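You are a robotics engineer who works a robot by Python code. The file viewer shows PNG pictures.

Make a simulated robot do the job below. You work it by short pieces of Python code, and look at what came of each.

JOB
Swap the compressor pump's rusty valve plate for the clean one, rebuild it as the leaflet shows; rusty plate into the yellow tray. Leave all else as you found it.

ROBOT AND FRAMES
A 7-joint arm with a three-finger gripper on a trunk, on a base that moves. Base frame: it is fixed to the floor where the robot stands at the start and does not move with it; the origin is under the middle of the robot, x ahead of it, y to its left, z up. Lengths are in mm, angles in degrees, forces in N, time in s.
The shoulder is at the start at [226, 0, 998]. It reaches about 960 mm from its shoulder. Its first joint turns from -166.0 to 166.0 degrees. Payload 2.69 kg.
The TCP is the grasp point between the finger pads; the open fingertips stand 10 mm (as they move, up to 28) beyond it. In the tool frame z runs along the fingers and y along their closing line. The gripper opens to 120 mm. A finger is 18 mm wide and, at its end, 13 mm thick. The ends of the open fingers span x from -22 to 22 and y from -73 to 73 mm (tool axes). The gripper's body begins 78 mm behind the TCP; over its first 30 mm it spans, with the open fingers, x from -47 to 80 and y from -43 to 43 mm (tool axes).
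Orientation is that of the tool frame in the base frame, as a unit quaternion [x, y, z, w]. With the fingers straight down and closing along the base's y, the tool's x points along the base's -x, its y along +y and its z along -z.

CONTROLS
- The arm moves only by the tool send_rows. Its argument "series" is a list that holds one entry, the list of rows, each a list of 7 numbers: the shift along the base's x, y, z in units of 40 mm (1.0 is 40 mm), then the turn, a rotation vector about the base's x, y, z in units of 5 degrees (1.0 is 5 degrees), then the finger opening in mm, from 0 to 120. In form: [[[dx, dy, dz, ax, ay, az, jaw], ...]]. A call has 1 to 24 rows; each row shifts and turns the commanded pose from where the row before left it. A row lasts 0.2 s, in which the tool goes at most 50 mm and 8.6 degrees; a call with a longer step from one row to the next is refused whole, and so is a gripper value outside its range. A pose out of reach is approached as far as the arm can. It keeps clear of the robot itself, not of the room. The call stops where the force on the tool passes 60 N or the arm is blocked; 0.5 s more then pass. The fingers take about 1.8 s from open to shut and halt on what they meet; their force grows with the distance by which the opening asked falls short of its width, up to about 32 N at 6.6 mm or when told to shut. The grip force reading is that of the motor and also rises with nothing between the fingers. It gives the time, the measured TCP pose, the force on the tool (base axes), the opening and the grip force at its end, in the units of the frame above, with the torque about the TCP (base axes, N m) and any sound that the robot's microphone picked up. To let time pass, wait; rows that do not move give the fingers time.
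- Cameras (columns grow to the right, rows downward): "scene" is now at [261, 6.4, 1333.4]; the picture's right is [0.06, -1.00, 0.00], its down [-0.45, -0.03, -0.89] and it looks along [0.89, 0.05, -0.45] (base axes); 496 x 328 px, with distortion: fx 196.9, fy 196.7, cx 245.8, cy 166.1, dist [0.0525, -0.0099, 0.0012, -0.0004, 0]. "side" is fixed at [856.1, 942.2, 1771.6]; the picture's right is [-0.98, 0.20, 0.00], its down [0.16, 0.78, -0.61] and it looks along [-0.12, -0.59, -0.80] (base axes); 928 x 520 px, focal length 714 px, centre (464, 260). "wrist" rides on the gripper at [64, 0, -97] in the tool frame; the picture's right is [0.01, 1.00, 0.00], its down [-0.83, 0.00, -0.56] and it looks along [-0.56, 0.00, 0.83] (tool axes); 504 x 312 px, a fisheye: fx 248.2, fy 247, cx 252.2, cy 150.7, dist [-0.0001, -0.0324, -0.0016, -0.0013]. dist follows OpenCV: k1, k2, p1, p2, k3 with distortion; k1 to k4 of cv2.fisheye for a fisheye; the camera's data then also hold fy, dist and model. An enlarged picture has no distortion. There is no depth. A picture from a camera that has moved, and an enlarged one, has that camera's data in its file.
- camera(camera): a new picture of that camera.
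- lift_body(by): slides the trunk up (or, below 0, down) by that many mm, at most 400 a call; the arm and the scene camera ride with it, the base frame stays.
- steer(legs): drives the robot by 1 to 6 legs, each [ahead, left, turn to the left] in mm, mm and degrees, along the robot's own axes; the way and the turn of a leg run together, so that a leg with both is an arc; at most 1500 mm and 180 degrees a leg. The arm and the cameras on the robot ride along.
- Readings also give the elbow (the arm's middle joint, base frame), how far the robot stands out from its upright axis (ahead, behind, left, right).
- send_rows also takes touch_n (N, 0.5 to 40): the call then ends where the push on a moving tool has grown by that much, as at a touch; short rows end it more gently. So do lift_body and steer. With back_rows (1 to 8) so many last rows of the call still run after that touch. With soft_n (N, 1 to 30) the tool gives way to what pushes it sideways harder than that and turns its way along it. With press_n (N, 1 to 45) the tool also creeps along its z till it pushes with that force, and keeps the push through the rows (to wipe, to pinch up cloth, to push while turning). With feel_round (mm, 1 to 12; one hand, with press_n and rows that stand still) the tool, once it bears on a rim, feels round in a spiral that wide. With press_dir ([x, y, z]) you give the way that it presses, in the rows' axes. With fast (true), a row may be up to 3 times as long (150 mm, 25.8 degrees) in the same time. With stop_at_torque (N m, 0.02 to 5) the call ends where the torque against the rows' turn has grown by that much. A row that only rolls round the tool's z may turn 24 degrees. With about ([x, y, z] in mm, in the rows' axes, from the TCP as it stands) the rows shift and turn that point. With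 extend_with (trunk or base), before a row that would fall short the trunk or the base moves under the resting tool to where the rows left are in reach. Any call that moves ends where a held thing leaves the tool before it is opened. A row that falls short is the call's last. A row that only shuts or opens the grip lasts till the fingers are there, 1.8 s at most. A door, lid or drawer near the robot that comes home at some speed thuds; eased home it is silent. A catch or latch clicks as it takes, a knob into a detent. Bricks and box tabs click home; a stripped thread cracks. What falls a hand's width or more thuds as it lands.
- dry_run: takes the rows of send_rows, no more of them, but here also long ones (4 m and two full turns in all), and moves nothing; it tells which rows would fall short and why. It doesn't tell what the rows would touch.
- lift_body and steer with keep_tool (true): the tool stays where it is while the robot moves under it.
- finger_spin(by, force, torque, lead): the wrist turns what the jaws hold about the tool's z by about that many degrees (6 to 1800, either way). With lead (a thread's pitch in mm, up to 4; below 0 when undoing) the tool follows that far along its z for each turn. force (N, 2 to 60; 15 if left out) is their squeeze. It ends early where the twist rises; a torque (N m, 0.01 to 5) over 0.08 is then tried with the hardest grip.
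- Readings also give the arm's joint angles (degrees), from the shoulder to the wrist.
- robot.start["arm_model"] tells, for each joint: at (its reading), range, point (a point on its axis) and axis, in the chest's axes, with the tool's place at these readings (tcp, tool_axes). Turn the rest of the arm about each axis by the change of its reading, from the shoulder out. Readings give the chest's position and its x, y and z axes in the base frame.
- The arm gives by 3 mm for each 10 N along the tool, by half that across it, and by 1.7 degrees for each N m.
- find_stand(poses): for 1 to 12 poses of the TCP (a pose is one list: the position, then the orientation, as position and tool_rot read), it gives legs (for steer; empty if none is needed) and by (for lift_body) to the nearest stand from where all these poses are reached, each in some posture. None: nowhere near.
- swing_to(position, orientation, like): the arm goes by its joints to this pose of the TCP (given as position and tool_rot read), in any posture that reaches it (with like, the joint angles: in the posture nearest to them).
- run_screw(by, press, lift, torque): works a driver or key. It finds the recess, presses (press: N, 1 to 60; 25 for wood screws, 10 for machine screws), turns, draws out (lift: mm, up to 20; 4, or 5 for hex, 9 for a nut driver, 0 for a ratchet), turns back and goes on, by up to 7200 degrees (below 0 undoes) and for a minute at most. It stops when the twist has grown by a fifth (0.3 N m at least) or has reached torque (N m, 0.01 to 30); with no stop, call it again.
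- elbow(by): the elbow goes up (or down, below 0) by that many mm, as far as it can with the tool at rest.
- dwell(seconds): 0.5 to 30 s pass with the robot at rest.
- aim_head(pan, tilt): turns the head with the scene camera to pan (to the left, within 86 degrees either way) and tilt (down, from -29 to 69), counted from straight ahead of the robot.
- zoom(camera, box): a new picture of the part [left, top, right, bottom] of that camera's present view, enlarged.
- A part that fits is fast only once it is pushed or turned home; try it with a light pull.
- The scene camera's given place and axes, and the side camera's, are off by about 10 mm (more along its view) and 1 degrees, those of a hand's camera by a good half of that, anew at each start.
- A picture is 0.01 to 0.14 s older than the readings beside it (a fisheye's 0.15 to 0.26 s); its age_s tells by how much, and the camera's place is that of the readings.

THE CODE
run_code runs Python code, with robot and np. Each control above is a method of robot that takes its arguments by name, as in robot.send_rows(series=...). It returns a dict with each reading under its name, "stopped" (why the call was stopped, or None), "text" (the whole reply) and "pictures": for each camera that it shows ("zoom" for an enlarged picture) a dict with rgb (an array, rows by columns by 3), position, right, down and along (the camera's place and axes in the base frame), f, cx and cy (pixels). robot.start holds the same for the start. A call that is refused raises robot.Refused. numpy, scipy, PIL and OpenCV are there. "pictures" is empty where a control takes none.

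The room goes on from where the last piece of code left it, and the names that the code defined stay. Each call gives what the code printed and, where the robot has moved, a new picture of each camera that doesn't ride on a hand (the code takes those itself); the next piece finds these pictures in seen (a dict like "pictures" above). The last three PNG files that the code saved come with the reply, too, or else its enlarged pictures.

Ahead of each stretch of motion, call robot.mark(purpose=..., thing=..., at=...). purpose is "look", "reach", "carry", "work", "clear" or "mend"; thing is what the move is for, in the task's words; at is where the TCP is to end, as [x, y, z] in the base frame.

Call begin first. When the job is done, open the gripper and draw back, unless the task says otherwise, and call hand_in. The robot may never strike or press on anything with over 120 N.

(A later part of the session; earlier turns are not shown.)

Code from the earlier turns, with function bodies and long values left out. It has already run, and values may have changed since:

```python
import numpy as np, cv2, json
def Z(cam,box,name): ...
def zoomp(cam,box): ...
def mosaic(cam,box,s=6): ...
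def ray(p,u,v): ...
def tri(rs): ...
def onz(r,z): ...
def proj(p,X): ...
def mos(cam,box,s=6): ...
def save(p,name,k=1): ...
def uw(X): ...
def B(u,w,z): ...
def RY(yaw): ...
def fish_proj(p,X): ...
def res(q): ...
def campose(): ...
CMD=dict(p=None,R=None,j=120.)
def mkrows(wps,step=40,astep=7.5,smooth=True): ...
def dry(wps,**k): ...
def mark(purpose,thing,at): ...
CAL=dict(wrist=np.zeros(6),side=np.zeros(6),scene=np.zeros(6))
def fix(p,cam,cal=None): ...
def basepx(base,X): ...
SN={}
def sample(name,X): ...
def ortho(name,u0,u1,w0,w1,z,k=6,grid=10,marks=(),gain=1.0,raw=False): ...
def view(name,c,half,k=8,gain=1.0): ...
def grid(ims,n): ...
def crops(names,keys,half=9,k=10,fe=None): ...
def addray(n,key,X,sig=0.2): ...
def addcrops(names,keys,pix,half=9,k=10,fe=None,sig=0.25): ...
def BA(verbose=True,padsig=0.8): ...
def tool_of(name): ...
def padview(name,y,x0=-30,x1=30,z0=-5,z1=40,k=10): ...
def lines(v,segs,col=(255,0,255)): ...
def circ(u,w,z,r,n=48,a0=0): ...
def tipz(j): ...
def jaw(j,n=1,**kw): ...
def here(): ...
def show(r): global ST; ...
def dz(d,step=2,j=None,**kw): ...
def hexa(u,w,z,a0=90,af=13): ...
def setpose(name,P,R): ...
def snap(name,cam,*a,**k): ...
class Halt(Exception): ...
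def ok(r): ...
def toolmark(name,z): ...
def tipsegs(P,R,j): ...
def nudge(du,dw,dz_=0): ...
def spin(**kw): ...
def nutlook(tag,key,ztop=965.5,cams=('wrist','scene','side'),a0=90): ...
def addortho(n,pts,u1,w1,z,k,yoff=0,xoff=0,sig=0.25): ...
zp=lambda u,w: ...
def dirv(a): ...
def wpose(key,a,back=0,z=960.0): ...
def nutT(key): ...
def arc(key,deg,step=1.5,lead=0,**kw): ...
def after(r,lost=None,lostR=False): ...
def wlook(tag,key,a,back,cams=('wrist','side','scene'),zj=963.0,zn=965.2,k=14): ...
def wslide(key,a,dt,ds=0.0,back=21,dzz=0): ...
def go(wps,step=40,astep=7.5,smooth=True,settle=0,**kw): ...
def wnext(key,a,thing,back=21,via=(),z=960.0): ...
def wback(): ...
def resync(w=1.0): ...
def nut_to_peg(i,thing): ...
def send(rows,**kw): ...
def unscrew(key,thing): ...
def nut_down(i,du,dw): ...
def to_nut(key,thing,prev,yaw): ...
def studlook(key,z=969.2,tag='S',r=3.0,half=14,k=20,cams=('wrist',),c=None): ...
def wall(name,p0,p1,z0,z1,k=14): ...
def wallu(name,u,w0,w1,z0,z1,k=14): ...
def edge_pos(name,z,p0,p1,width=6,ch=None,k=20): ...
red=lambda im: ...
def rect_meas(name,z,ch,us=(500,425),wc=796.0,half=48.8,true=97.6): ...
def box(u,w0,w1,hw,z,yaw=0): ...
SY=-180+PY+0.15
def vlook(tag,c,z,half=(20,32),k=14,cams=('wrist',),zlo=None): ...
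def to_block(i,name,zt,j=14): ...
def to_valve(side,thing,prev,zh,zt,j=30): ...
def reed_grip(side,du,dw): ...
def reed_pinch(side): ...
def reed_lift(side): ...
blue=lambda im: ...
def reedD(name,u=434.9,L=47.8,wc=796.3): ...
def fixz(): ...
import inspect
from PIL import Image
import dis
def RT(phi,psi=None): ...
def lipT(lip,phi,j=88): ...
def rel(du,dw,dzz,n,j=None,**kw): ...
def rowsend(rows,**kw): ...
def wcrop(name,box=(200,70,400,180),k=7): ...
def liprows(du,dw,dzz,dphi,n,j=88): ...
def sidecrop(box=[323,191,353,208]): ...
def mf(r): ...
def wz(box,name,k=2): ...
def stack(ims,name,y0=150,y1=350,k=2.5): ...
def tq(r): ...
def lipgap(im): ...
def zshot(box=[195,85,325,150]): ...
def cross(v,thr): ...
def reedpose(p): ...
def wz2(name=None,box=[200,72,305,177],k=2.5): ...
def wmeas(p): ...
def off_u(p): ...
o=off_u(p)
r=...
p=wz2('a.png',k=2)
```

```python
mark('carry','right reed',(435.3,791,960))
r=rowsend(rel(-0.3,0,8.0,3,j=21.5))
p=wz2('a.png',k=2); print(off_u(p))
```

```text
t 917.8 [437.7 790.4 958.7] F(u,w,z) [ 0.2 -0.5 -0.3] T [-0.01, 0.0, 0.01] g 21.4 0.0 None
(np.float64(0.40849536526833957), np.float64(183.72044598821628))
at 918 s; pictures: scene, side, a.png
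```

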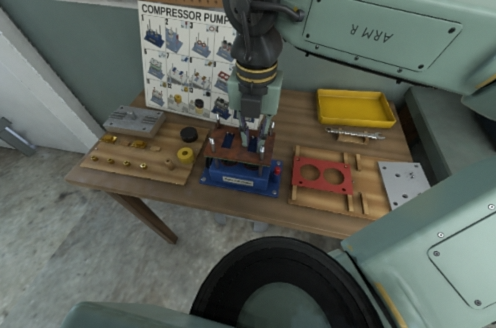

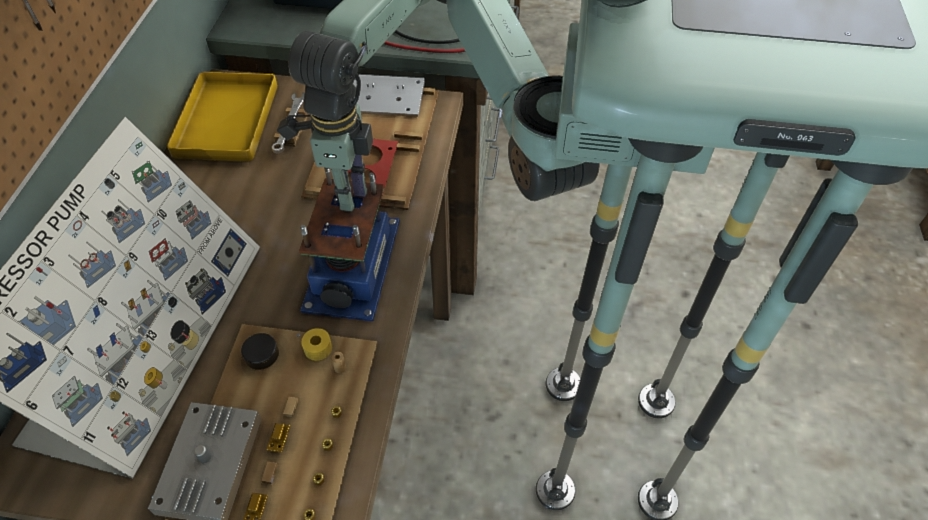

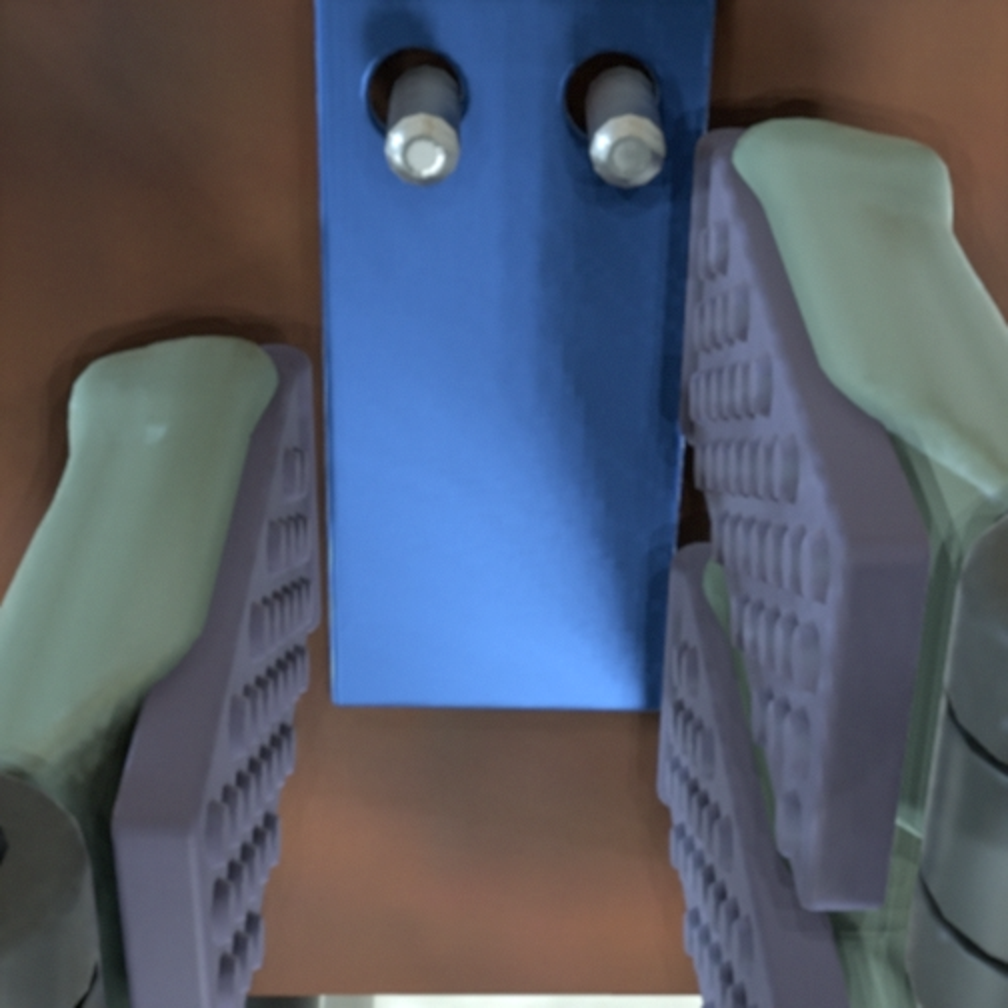

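```python
def lips(p):
    im=p['rgb'].astype(float); g=im[...,1]; 
    s=(im[...,2]-im[...,0])/(im[...,2]+im[...,0]+5)
    # thumb: outer green edge against the rusty plate; finger: same on the other side
    gr=(im[...,1]-im[...,0])/(im[...,1]+im[...,0]+5)
    a=cross(gr[205:212,10:80].mean(0),-0.03)+10; b=500-cross(gr[98:104,500:430:-1].mean(0),-0.03)
    return a,b,b-a
L0=lips(p); print(L0)
mark('mend','right reed',(435.5,791,957))
for i in range(3):
    r=rowsend(rel(-0.3 if i==0 else 0,0,-2.3 if i==0 else 0,1,j=24.5)+rel(0,0,0,3,j=20.9))
    p=wz2('a.png',k=2); L=lips(p); d=(L0[2]-L[2])/8.5; print('tighter by',d,off_u(p))
    if 0.35<d<0.85: break
```

```text
(np.float64(32.58421034924155), np.float64(475.9770908329138), np.float64(443.39288048367223))
t 918.7 [436.3 792.4 956.8] F(u,w,z) [-1.3 -0.4 -0.8] T [0.02, 0.0, 0.0] g 20.8 0.1 None
tighter by 1.07805087107732 (np.float64(-0.4338221560895516), np.float64(190.20618098795347))
t 919.7 [436.3 792.4 956.9] F(u,w,z) [-0.1 -0.7  0.8] T [-0.01, 0.03, 0.0] g 20.8 0.1 None
tighter by 0.8676071671090594 (np.float64(-0.31040803041352105), np.float64(190.4669547635962))
t 920.9 [436.3 792.4 956.9] F(u,w,z) [ 0.1 -0.4  0.9] T [-0.03, -0.02, -0.01] g 20.8 0.1 None
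tighter by 0.7437822321233478 (np.float64(-0.3303260077723607), np.float64(190.24415588189095))
at 921 s; pictures: scene, side, a.png
```

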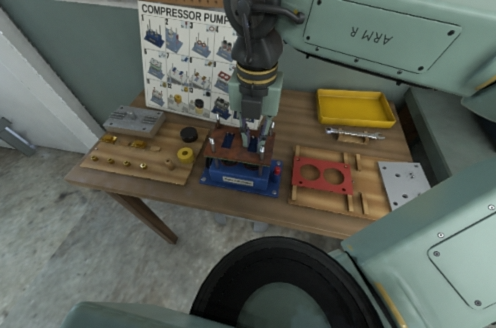

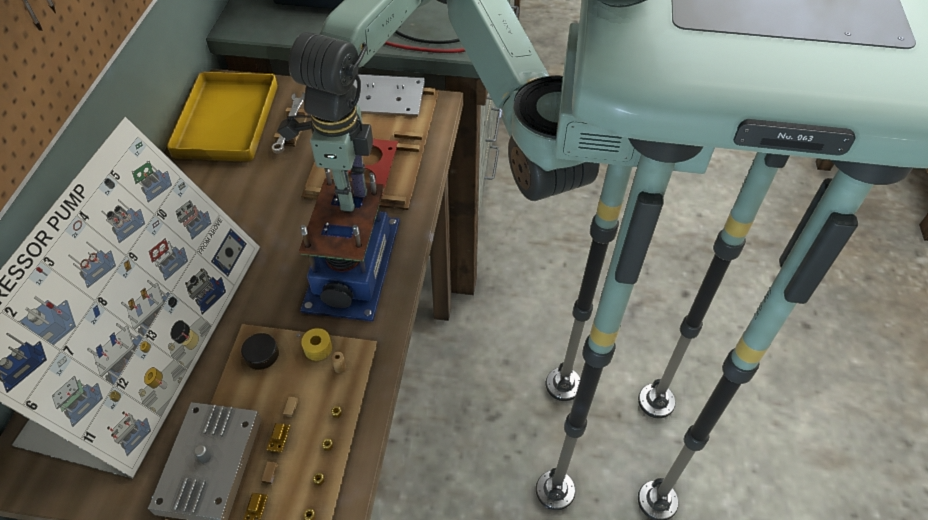

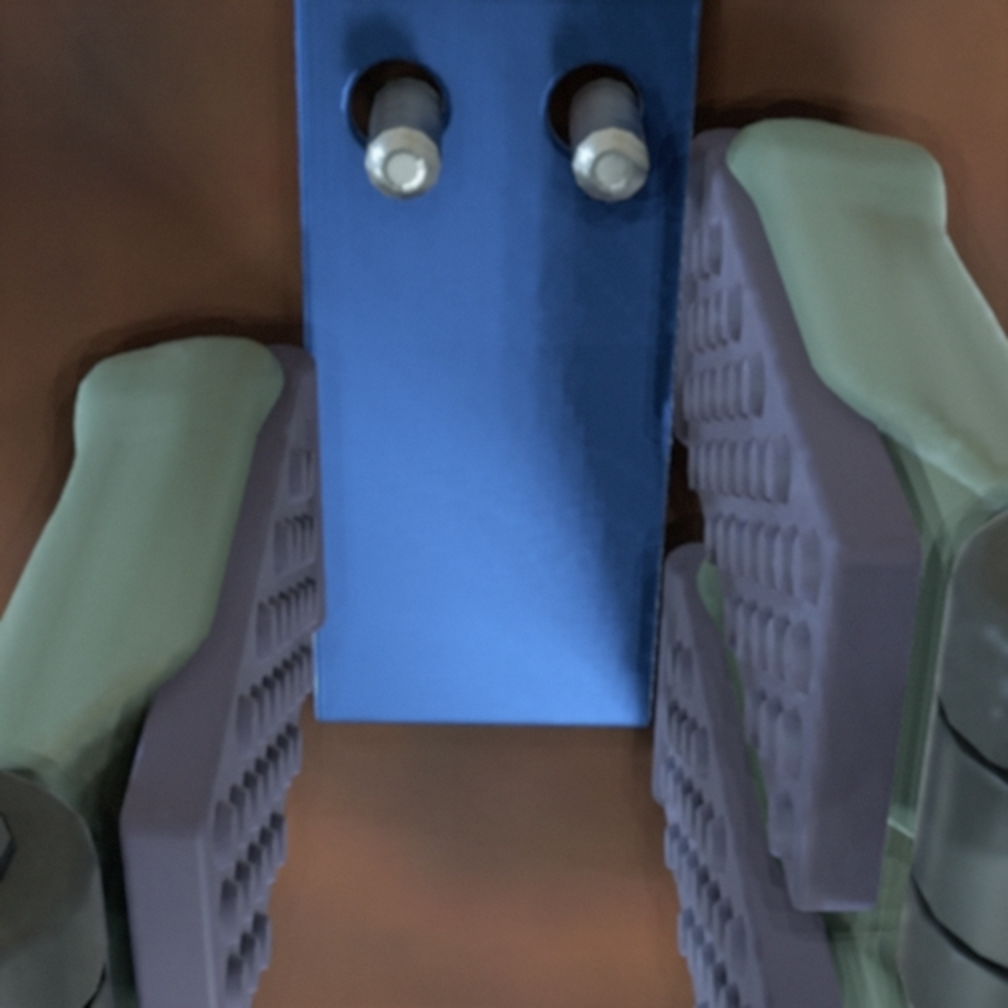

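```python
r=rowsend(rel(0.15,0,-7,5,j=20.9)+rel(0,0,0,2,j=20.9)); print(mf(r),tq(r))
p=wz2('a.png',k=2); print(off_u(p),(L0[2]-lips(p)[2])/8.5)
```

```text
t 922.4 [436.8 790.8 954.7] F(u,w,z) [-0.3  0.6 13.3] T [-0.02, 0.01, 0.02] g 20.8 0.0 None
[-0.4  0.1 13. ] 0.003
(np.float64(-0.26722184916313535), np.float64(190.1581350715465)) 0.9472538607636205
at 922 s; pictures: scene, side, a.png
```

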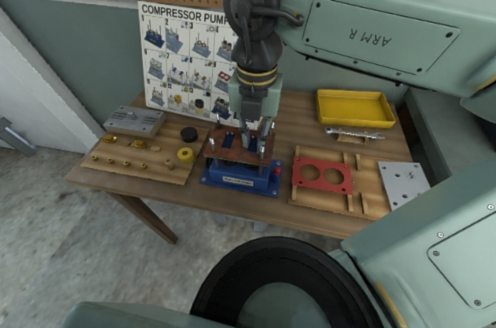

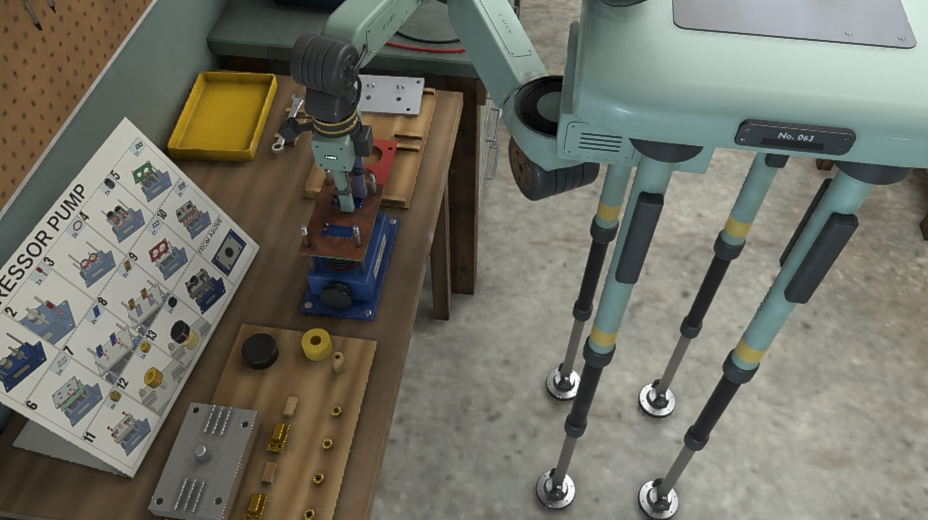

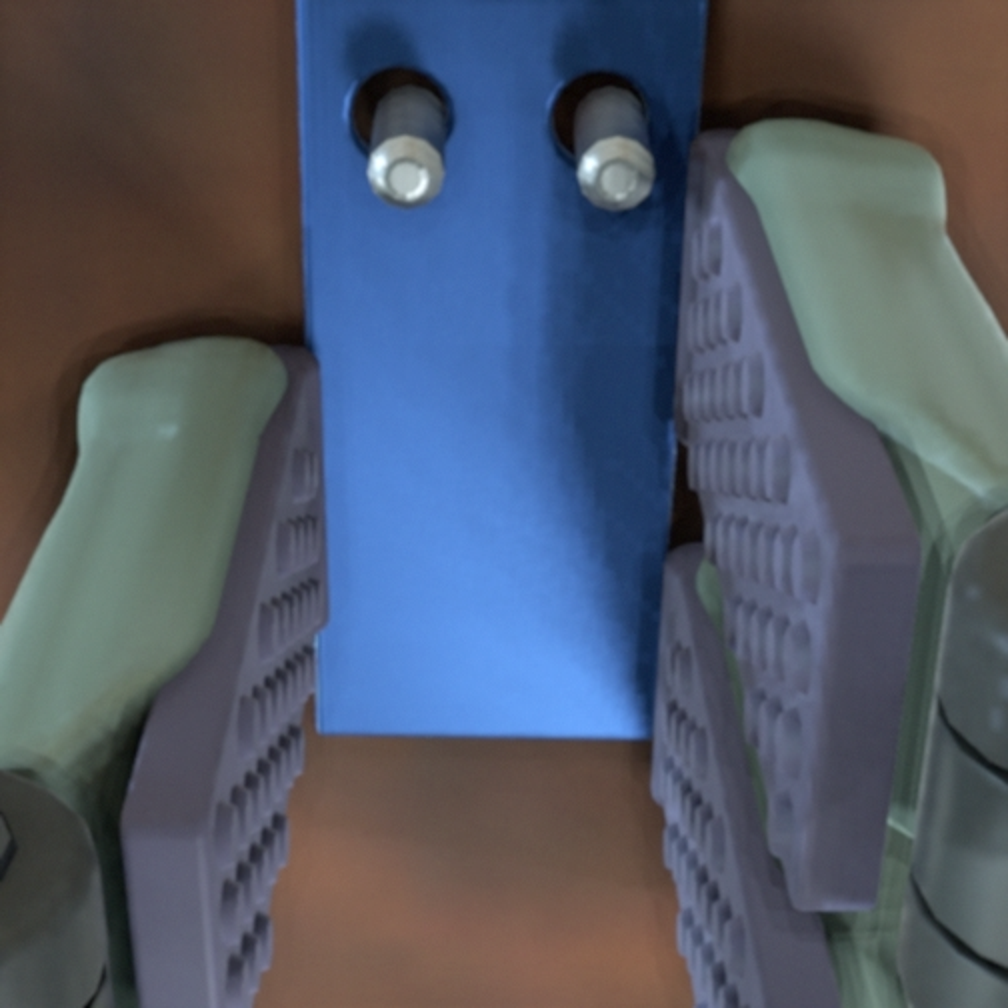

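```python
r=rowsend(rel(0,0,-10,4,j=20.9)+rel(0,0,0,2,j=20.9)); print(mf(r),tq(r))
p=wz2('a.png',k=2); print(off_u(p),(L0[2]-lips(p)[2])/8.5)
```

```text
t 923.7 [437.  790.8 954.5] F(u,w,z) [-2.  -1.9 38.7] T [-0.15, 0.2, 0.02] g 21.3 1.3 None
[-2.9 -1.6 38.4] 0.141
(np.float64(-0.11343976660385323), np.float64(190.21176057227729)) 0.8939600013023691
at 924 s; pictures: scene, side, a.png
```

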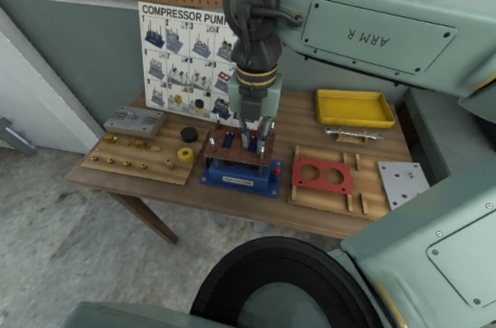

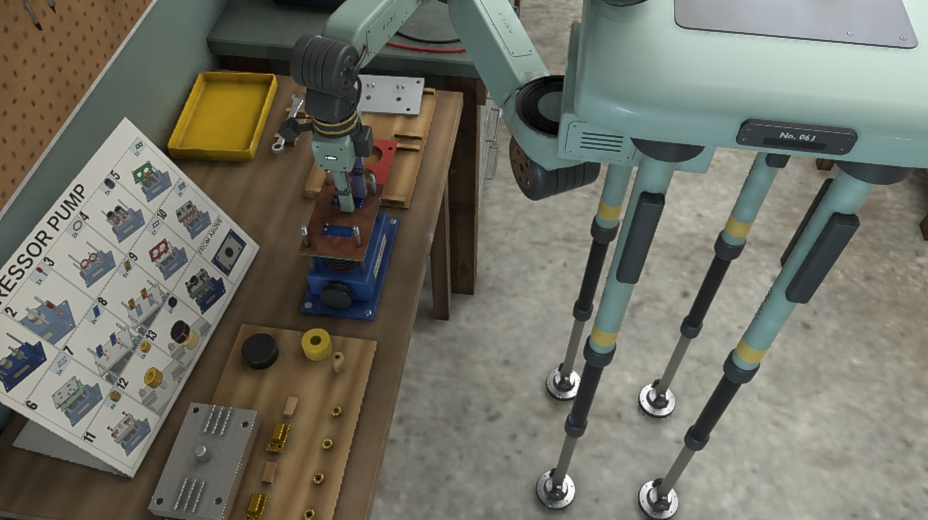

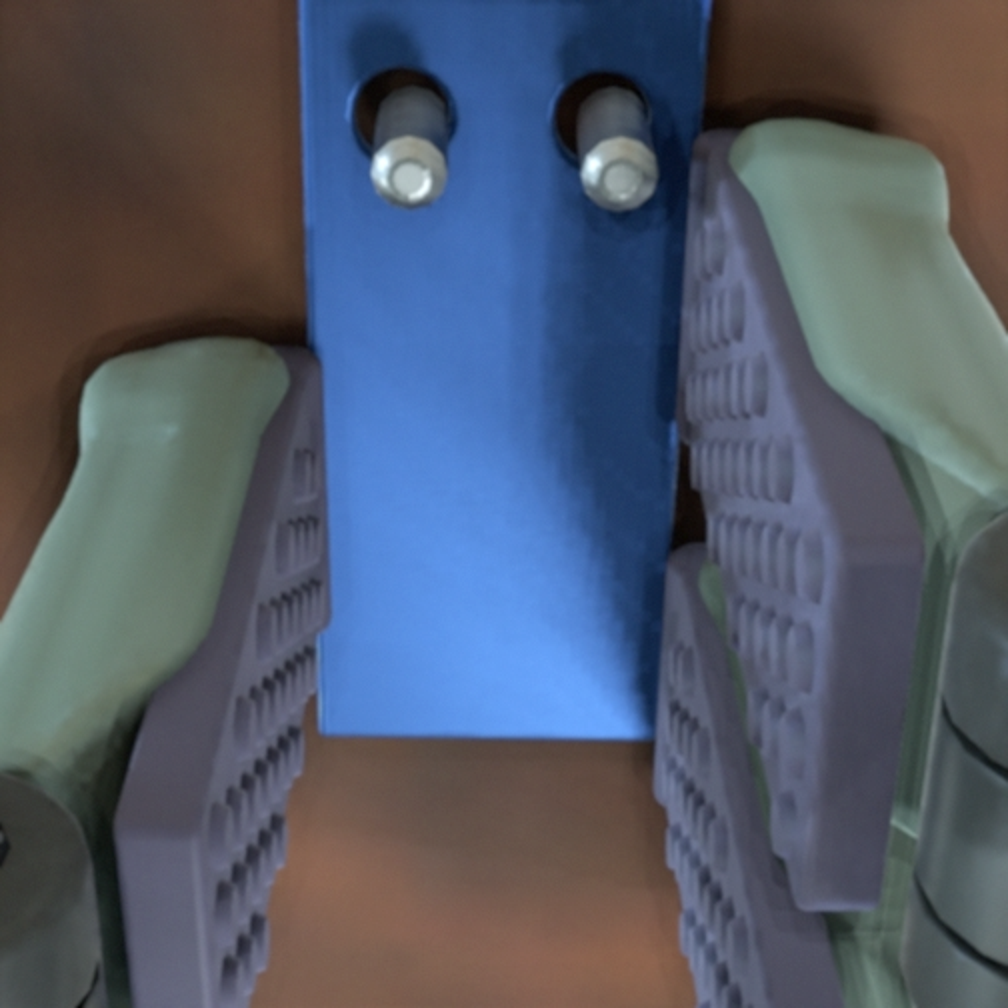

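```python
mark('clear','right reed',(436,791,965))
r=rowsend(rel(0,0,18,3,j=20.9))
p=wz2(None); print(off_u(p))
CMD['R']=RY(SY); CMD['j']=20.9
if off_u(p)[1]<187.5:
    mark('reach','brass stop (as a prop for the reed)',(779,824,850))
    r=go([((445,793,1005),-180,26),((560,800,1012),-150,31),((700,815,960),-110,31),((779,824,875),-90,31),((779,824,852),-90,31,10)],step=40,astep=8,settle=2)
    p=wz2('a.png',box=[195,40,315,160])
```

```text
t 924.8 [436.  791.1 957.5] F(u,w,z) [ 0.4 -0.4  0.5] T [0.01, 0.02, 0.03] g 20.9 0.1 None
(np.float64(-0.33646451884592105), np.float64(189.98210852497624))
at 925 s; pictures: scene, side, 1333_zoom.png
```

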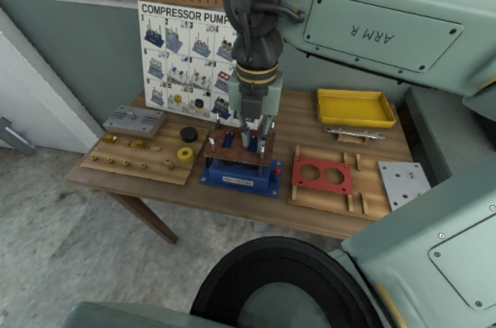

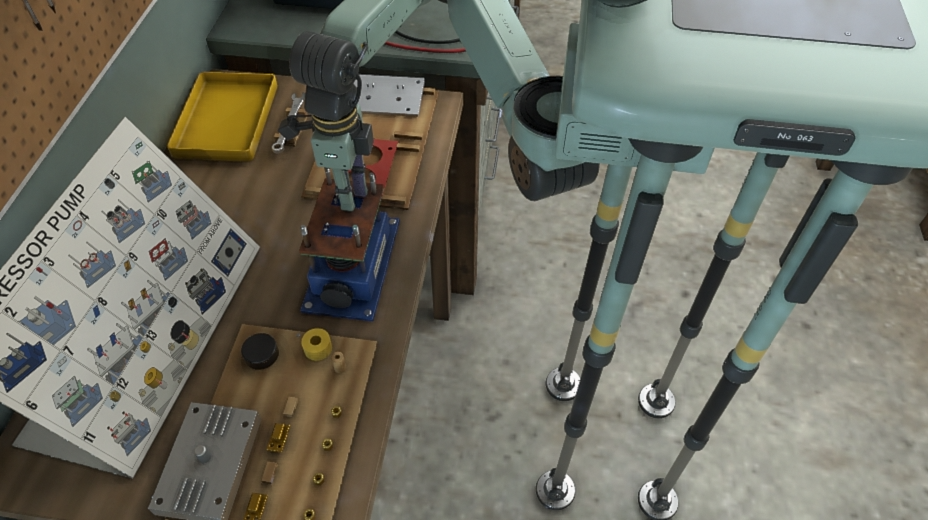

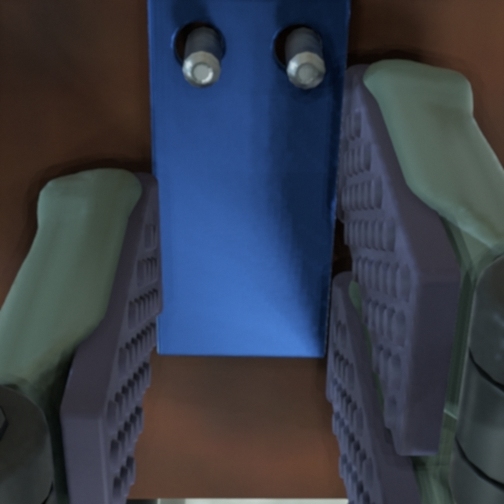

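```python
p=wz2('a.png',k=2); print(off_u(p))
z=robot.zoom(camera='side',box=[318,183,378,223])['pictures']['zoom']; Image.fromarray(z['rgb']).resize((1392,780),Image.BICUBIC).save('b.png')
z=robot.zoom(camera='scene',box=[235,125,275,165])['pictures']['zoom']; Image.fromarray(z['rgb']).resize((z['rgb'].shape[1]*2,z['rgb'].shape[0]*2),Image.BICUBIC).save('c.png')
```

```text
(np.float64(-0.3329879597945417), np.float64(189.9988464029722))
at 925 s; pictures: a.png, b.png, c.png
```

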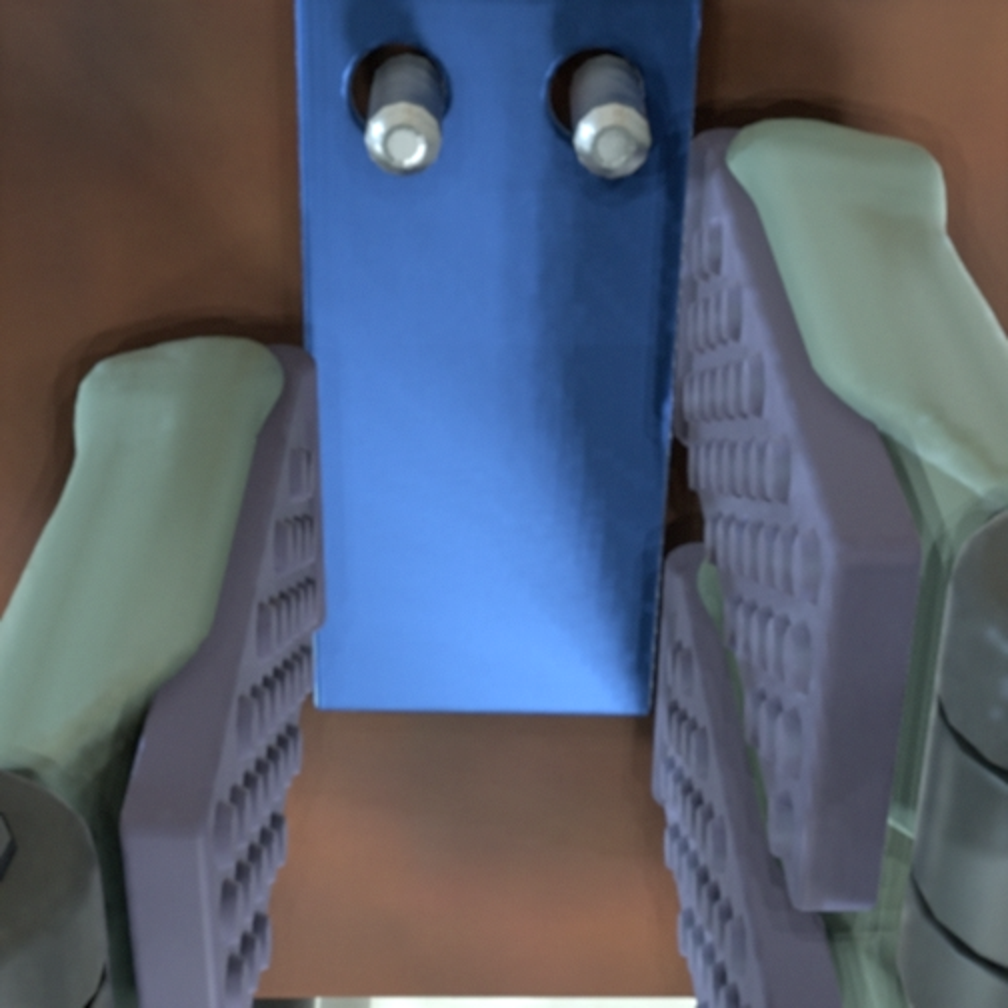

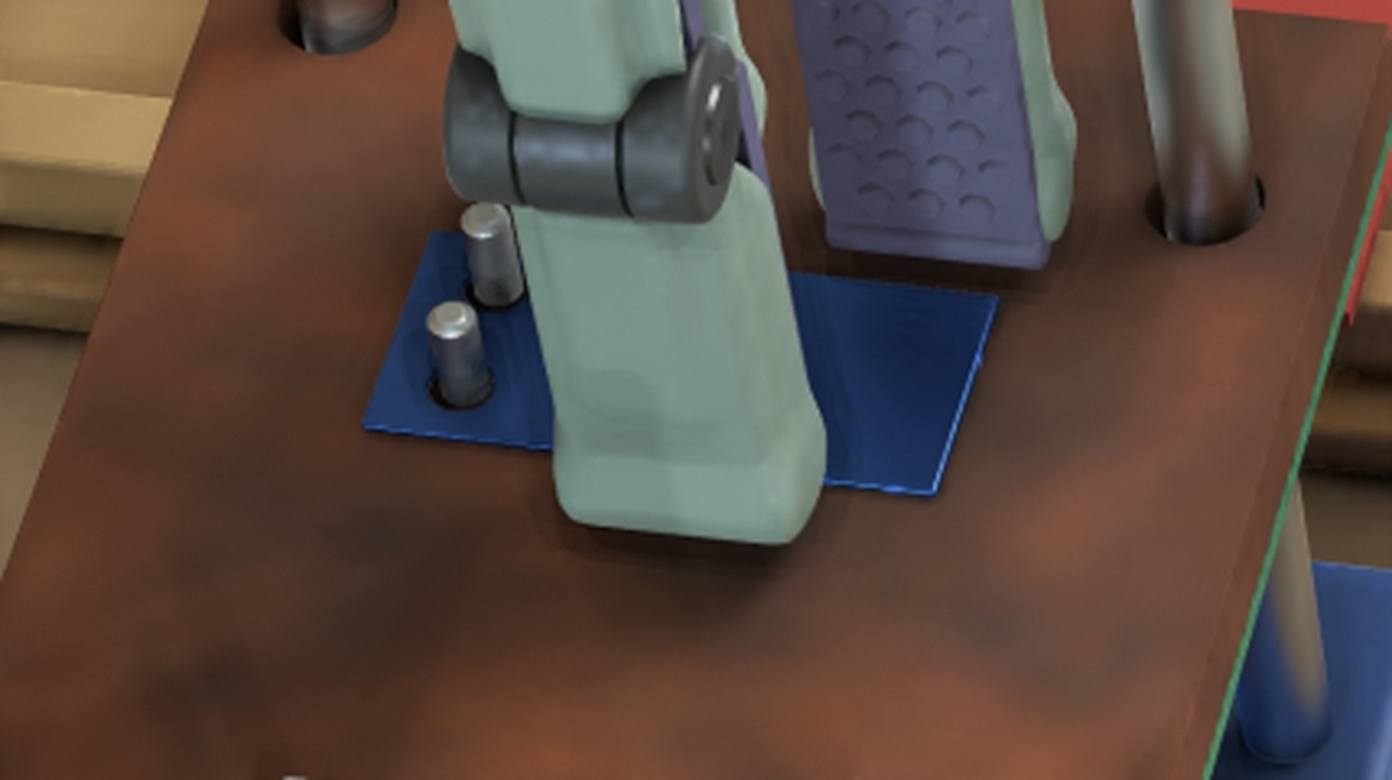

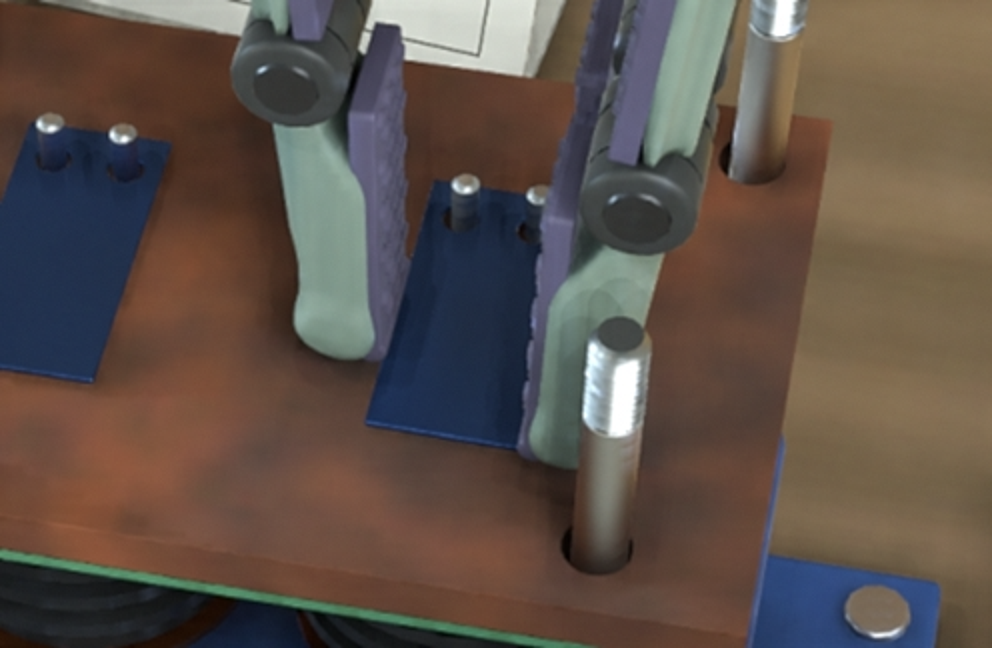

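```python
mark('reach','brass stop (as a prop for the reed)',(779,824,842.5))
r=go([((445,793,1005),-180,26),((560,800,1012),-150,31),((700,815,960),-110,31),((779,824,875),-90,31),((779,824,852),-90,31,10)],step=40,astep=8,settle=2)
p=wz2('a.png',box=[195,40,315,160])
```

```text
t929.1 read [780.9, 823.8, 853.2] F [0.3, 0.5, -0.3] T [-0.01, -0.04, -0.04] g 30.7 0.1 J [-4, 101, -86, 92, -79, 93, 7]
    mean force: [0.51, 0.19, -0.19]
    est [779.73, 824.48, 852.8] rot [-0.01, -0.1, -90.08] resid [1.0, 0.7, 1.2] [0.12, -0.14, -0.16]
at 929 s; pictures: scene, side, a.png
```

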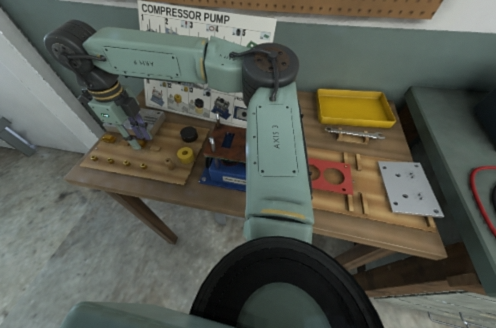

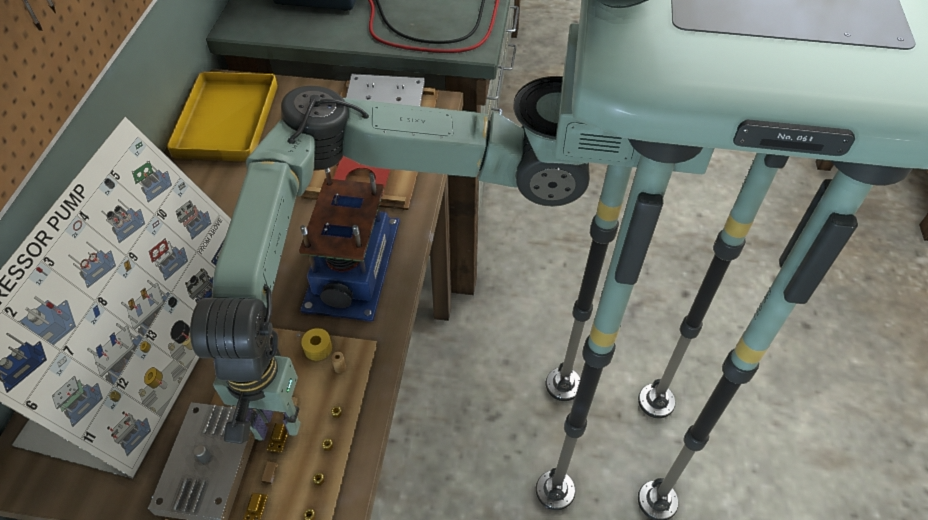

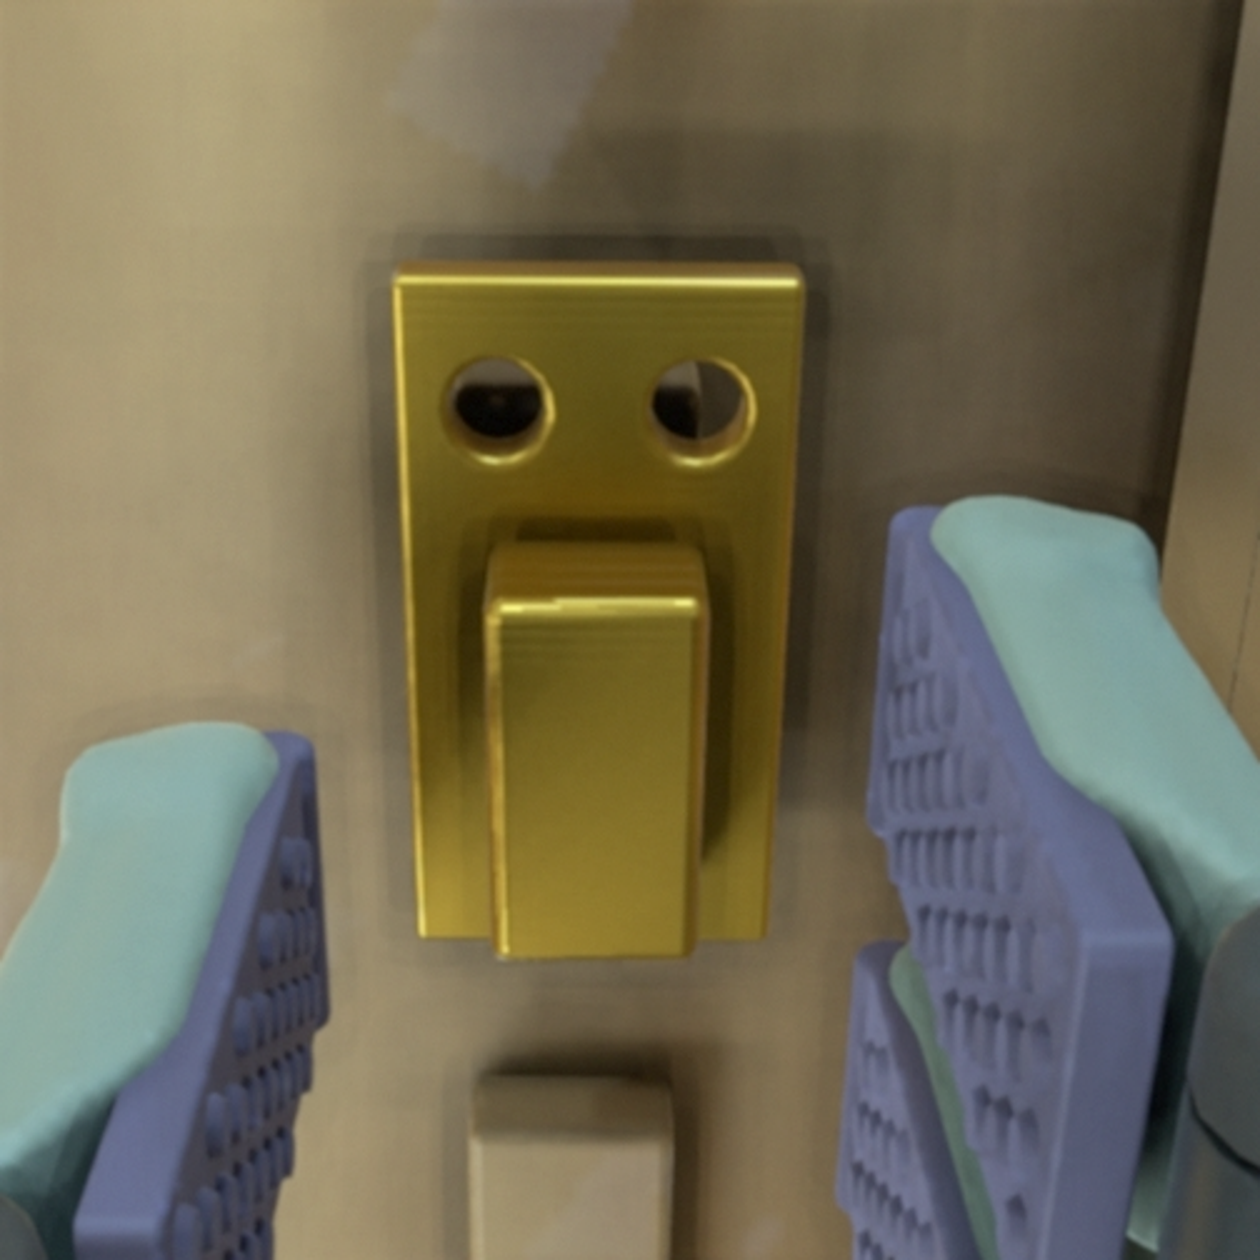

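```python
print({k:(v if not isinstance(v,np.ndarray) else np.round(v,4).tolist()) for k,v in CAL.items()})
q=SN['Z8wrist']; print(type(q), [ (k, np.shape(v)) for k,v in q.items()] if isinstance(q,dict) else [ [(k,np.shape(v)) for k,v in x.items()] for x in q][:1])
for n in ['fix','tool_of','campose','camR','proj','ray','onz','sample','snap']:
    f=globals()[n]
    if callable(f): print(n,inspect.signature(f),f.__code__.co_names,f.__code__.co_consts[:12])
print([ (k,np.shape(v)) for k,v in p.items()])
```

```text
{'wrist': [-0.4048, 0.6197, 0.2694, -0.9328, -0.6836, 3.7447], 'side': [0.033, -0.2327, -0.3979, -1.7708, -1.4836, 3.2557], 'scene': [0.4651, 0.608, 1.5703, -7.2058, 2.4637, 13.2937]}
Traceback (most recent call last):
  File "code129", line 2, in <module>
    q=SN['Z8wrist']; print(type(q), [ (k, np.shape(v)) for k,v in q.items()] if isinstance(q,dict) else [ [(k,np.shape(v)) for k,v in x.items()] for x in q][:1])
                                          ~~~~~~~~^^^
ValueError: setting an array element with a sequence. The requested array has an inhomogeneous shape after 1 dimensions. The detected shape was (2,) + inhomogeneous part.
at 929 s; pictures: none, as the robot has not moved
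```

```python
q=SN['Z8wrist']; print(type(q))
def desc(v):
    if isinstance(v,np.ndarray): return ('arr',v.shape)
    if isinstance(v,dict): return {k:desc(x) for k,x in v.items()}
    if isinstance(v,(list,tuple)): return [desc(x) for x in v[:3]]
    return type(v).__name__
print(desc(q))
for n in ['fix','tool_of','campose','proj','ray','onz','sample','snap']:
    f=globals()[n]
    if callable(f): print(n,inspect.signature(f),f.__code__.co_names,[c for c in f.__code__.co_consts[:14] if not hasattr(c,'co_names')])
import io,contextlib
b_=io.StringIO()
with contextlib.redirect_stdout(b_): dis.dis(fix)
print(' '.join(l.split()[-1] for l in b_.getvalue().splitlines() if l.strip() and ('(' in l or 'BINARY' in l)))
```

```text
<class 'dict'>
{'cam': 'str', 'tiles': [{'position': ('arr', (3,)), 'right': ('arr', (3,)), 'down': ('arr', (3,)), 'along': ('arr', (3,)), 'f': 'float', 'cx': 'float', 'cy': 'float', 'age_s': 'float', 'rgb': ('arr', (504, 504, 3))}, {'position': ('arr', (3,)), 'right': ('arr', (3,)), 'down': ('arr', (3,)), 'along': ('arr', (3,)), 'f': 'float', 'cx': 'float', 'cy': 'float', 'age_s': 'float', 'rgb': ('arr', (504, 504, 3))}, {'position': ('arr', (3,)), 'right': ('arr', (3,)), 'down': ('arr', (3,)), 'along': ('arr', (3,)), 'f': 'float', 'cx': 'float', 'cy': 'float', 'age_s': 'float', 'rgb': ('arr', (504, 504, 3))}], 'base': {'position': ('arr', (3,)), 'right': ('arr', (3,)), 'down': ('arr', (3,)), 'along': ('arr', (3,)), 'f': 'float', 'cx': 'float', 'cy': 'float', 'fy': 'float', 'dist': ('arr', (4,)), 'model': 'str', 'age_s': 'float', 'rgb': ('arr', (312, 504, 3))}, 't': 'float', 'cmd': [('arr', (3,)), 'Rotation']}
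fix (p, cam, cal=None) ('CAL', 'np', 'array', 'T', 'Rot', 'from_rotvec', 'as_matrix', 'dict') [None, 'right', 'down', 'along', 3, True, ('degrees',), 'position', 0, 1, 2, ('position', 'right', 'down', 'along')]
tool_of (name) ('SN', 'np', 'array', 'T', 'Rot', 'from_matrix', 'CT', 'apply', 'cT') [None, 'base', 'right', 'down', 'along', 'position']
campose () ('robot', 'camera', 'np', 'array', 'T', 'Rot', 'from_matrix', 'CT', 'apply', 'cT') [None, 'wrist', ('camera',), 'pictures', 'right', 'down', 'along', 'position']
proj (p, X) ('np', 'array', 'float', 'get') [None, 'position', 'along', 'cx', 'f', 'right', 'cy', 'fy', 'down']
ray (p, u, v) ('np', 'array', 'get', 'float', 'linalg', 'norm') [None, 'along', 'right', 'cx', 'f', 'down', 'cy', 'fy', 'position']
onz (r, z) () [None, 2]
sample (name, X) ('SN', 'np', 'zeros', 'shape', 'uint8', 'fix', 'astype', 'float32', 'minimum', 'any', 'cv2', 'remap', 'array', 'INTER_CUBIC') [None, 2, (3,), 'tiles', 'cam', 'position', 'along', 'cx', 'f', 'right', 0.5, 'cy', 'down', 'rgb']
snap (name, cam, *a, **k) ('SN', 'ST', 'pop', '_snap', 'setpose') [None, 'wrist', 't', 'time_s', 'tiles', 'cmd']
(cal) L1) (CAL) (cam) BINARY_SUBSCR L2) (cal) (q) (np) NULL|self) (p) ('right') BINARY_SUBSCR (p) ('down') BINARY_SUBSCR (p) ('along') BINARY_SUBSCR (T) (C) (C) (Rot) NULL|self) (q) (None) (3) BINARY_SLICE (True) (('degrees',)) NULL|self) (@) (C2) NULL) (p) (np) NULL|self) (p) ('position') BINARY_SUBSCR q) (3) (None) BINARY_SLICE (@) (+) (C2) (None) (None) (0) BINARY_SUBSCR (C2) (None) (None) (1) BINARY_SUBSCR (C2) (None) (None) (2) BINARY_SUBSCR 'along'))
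at 929 s; pictures: none, as the robot has not moved
```

```python
print(campose())
def wshot(name=None,box=[195,40,315,160],k=2.5):
    p=wz2(name,box,k); cp_=campose()
    tp_,tR_=(cp_ if isinstance(cp_[0],np.ndarray) else cp_[::-1])
    q=fix(p,'wrist'); Ri=tR_.inv()
    q=dict(q,position=Ri.apply(q['position']-tp_),right=Ri.apply(q['right']),down=Ri.apply(q['down']),along=Ri.apply(q['along']))
    q['tp']=tp_; q['tR']=tR_; q['k']=k
    return q
def tray_(q,x,y):
    k=q['k']; x=(x+0.5)/k; y=(y+0.5)/k
    d=q['along']+q['right']*(x-q['cx'])/q['f']+q['down']*(y-q['cy'])/q['f']
    return q['position'],d/np.linalg.norm(d)
def tpt(q,x,y,zt):
    o,d=tray_(q,x,y); return o+d*(zt-o[2])/d[2]
def fmt(v): return '['+', '.join('%.2f'%x for x in np.ravel(v))+']'
q=wshot()
print('cam',fmt(q['position']))
for zt in (35.5,37):
    print(zt,[fmt(tpt(q,*c,zt)[:2]) for c in [(393,281),(805,282),(418,939),(770,941),(497,410),(701,411)]])
print('lips',[fmt(tpt(q,*c,27.3)[:2]) for c in [(313,740),(329,1020),(891,515),(868,830),(857,948),(837,1200)]])
```

```text
(array([1032.7,  471.5,  853.1]), Rotation.from_matrix(array([[ 0.3,  0.9, -0. ],
                            [ 0.9, -0.3, -0. ],
                            [-0. , -0. , -1. ]])))
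cam [62.48, -1.43, -93.61]
35.5 ['[31.14, -10.67]', '[31.21, 10.99]', '[-8.04, -10.72]', '[-8.13, 11.06]', '[24.44, -5.32]', '[24.44, 5.73]']
37 ['[30.77, -10.77]', '[30.84, 11.13]', '[-8.86, -10.82]', '[-8.95, 11.21]', '[24.00, -5.36]', '[24.00, 5.81]']
lips ['[8.82, -15.46]', '[-9.01, -15.57]', '[21.53, 15.35]', '[3.47, 15.45]', '[-4.09, 15.35]', '[-21.96, 15.35]']
at 929 s; pictures: 1343_zoom.png
```

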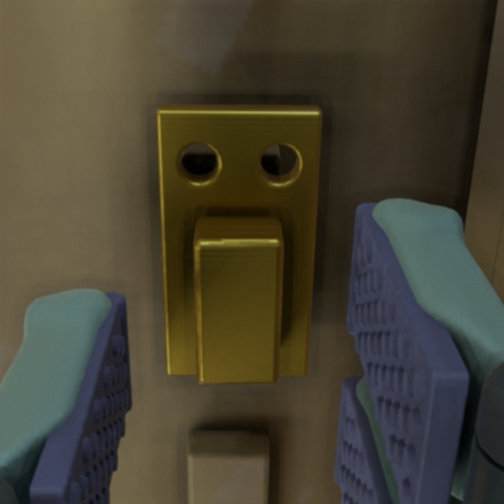

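```python
r=rowsend(rel(-1.8,0.2,-7,2,j=28)+rel(0,0,-3.8,2,j=28)+rel(0,0,0,1,j=28))
r=rowsend(rel(0,0,0,1,j=14))
mark('carry','brass stop (as a prop for the left reed)',(489,738,962))
r=rowsend(rel(0,0,12,2,j=14)+rel(0,0,0,2,j=14))
q=wshot('a.png')
```

```text
t 930.5 [777.3 824.4 841.2] F(u,w,z) [ 0.1 -0.3 -0.4] T [0.01, -0.02, -0.03] g 28.2 0.2 None
t 931.6 [777.4 824.5 841.3] F(u,w,z) [-0.8 -0.1 -0.1] T [-0.01, 0.01, 0.02] g 22.0 31.4 None
t 932.5 [778.2 825.6 854.3] F(u,w,z) [ 0.   0.4 -0.2] T [-0.02, 0.01, 0.0] g 22.0 30.5 None
at 933 s; pictures: scene, side, a.png
```

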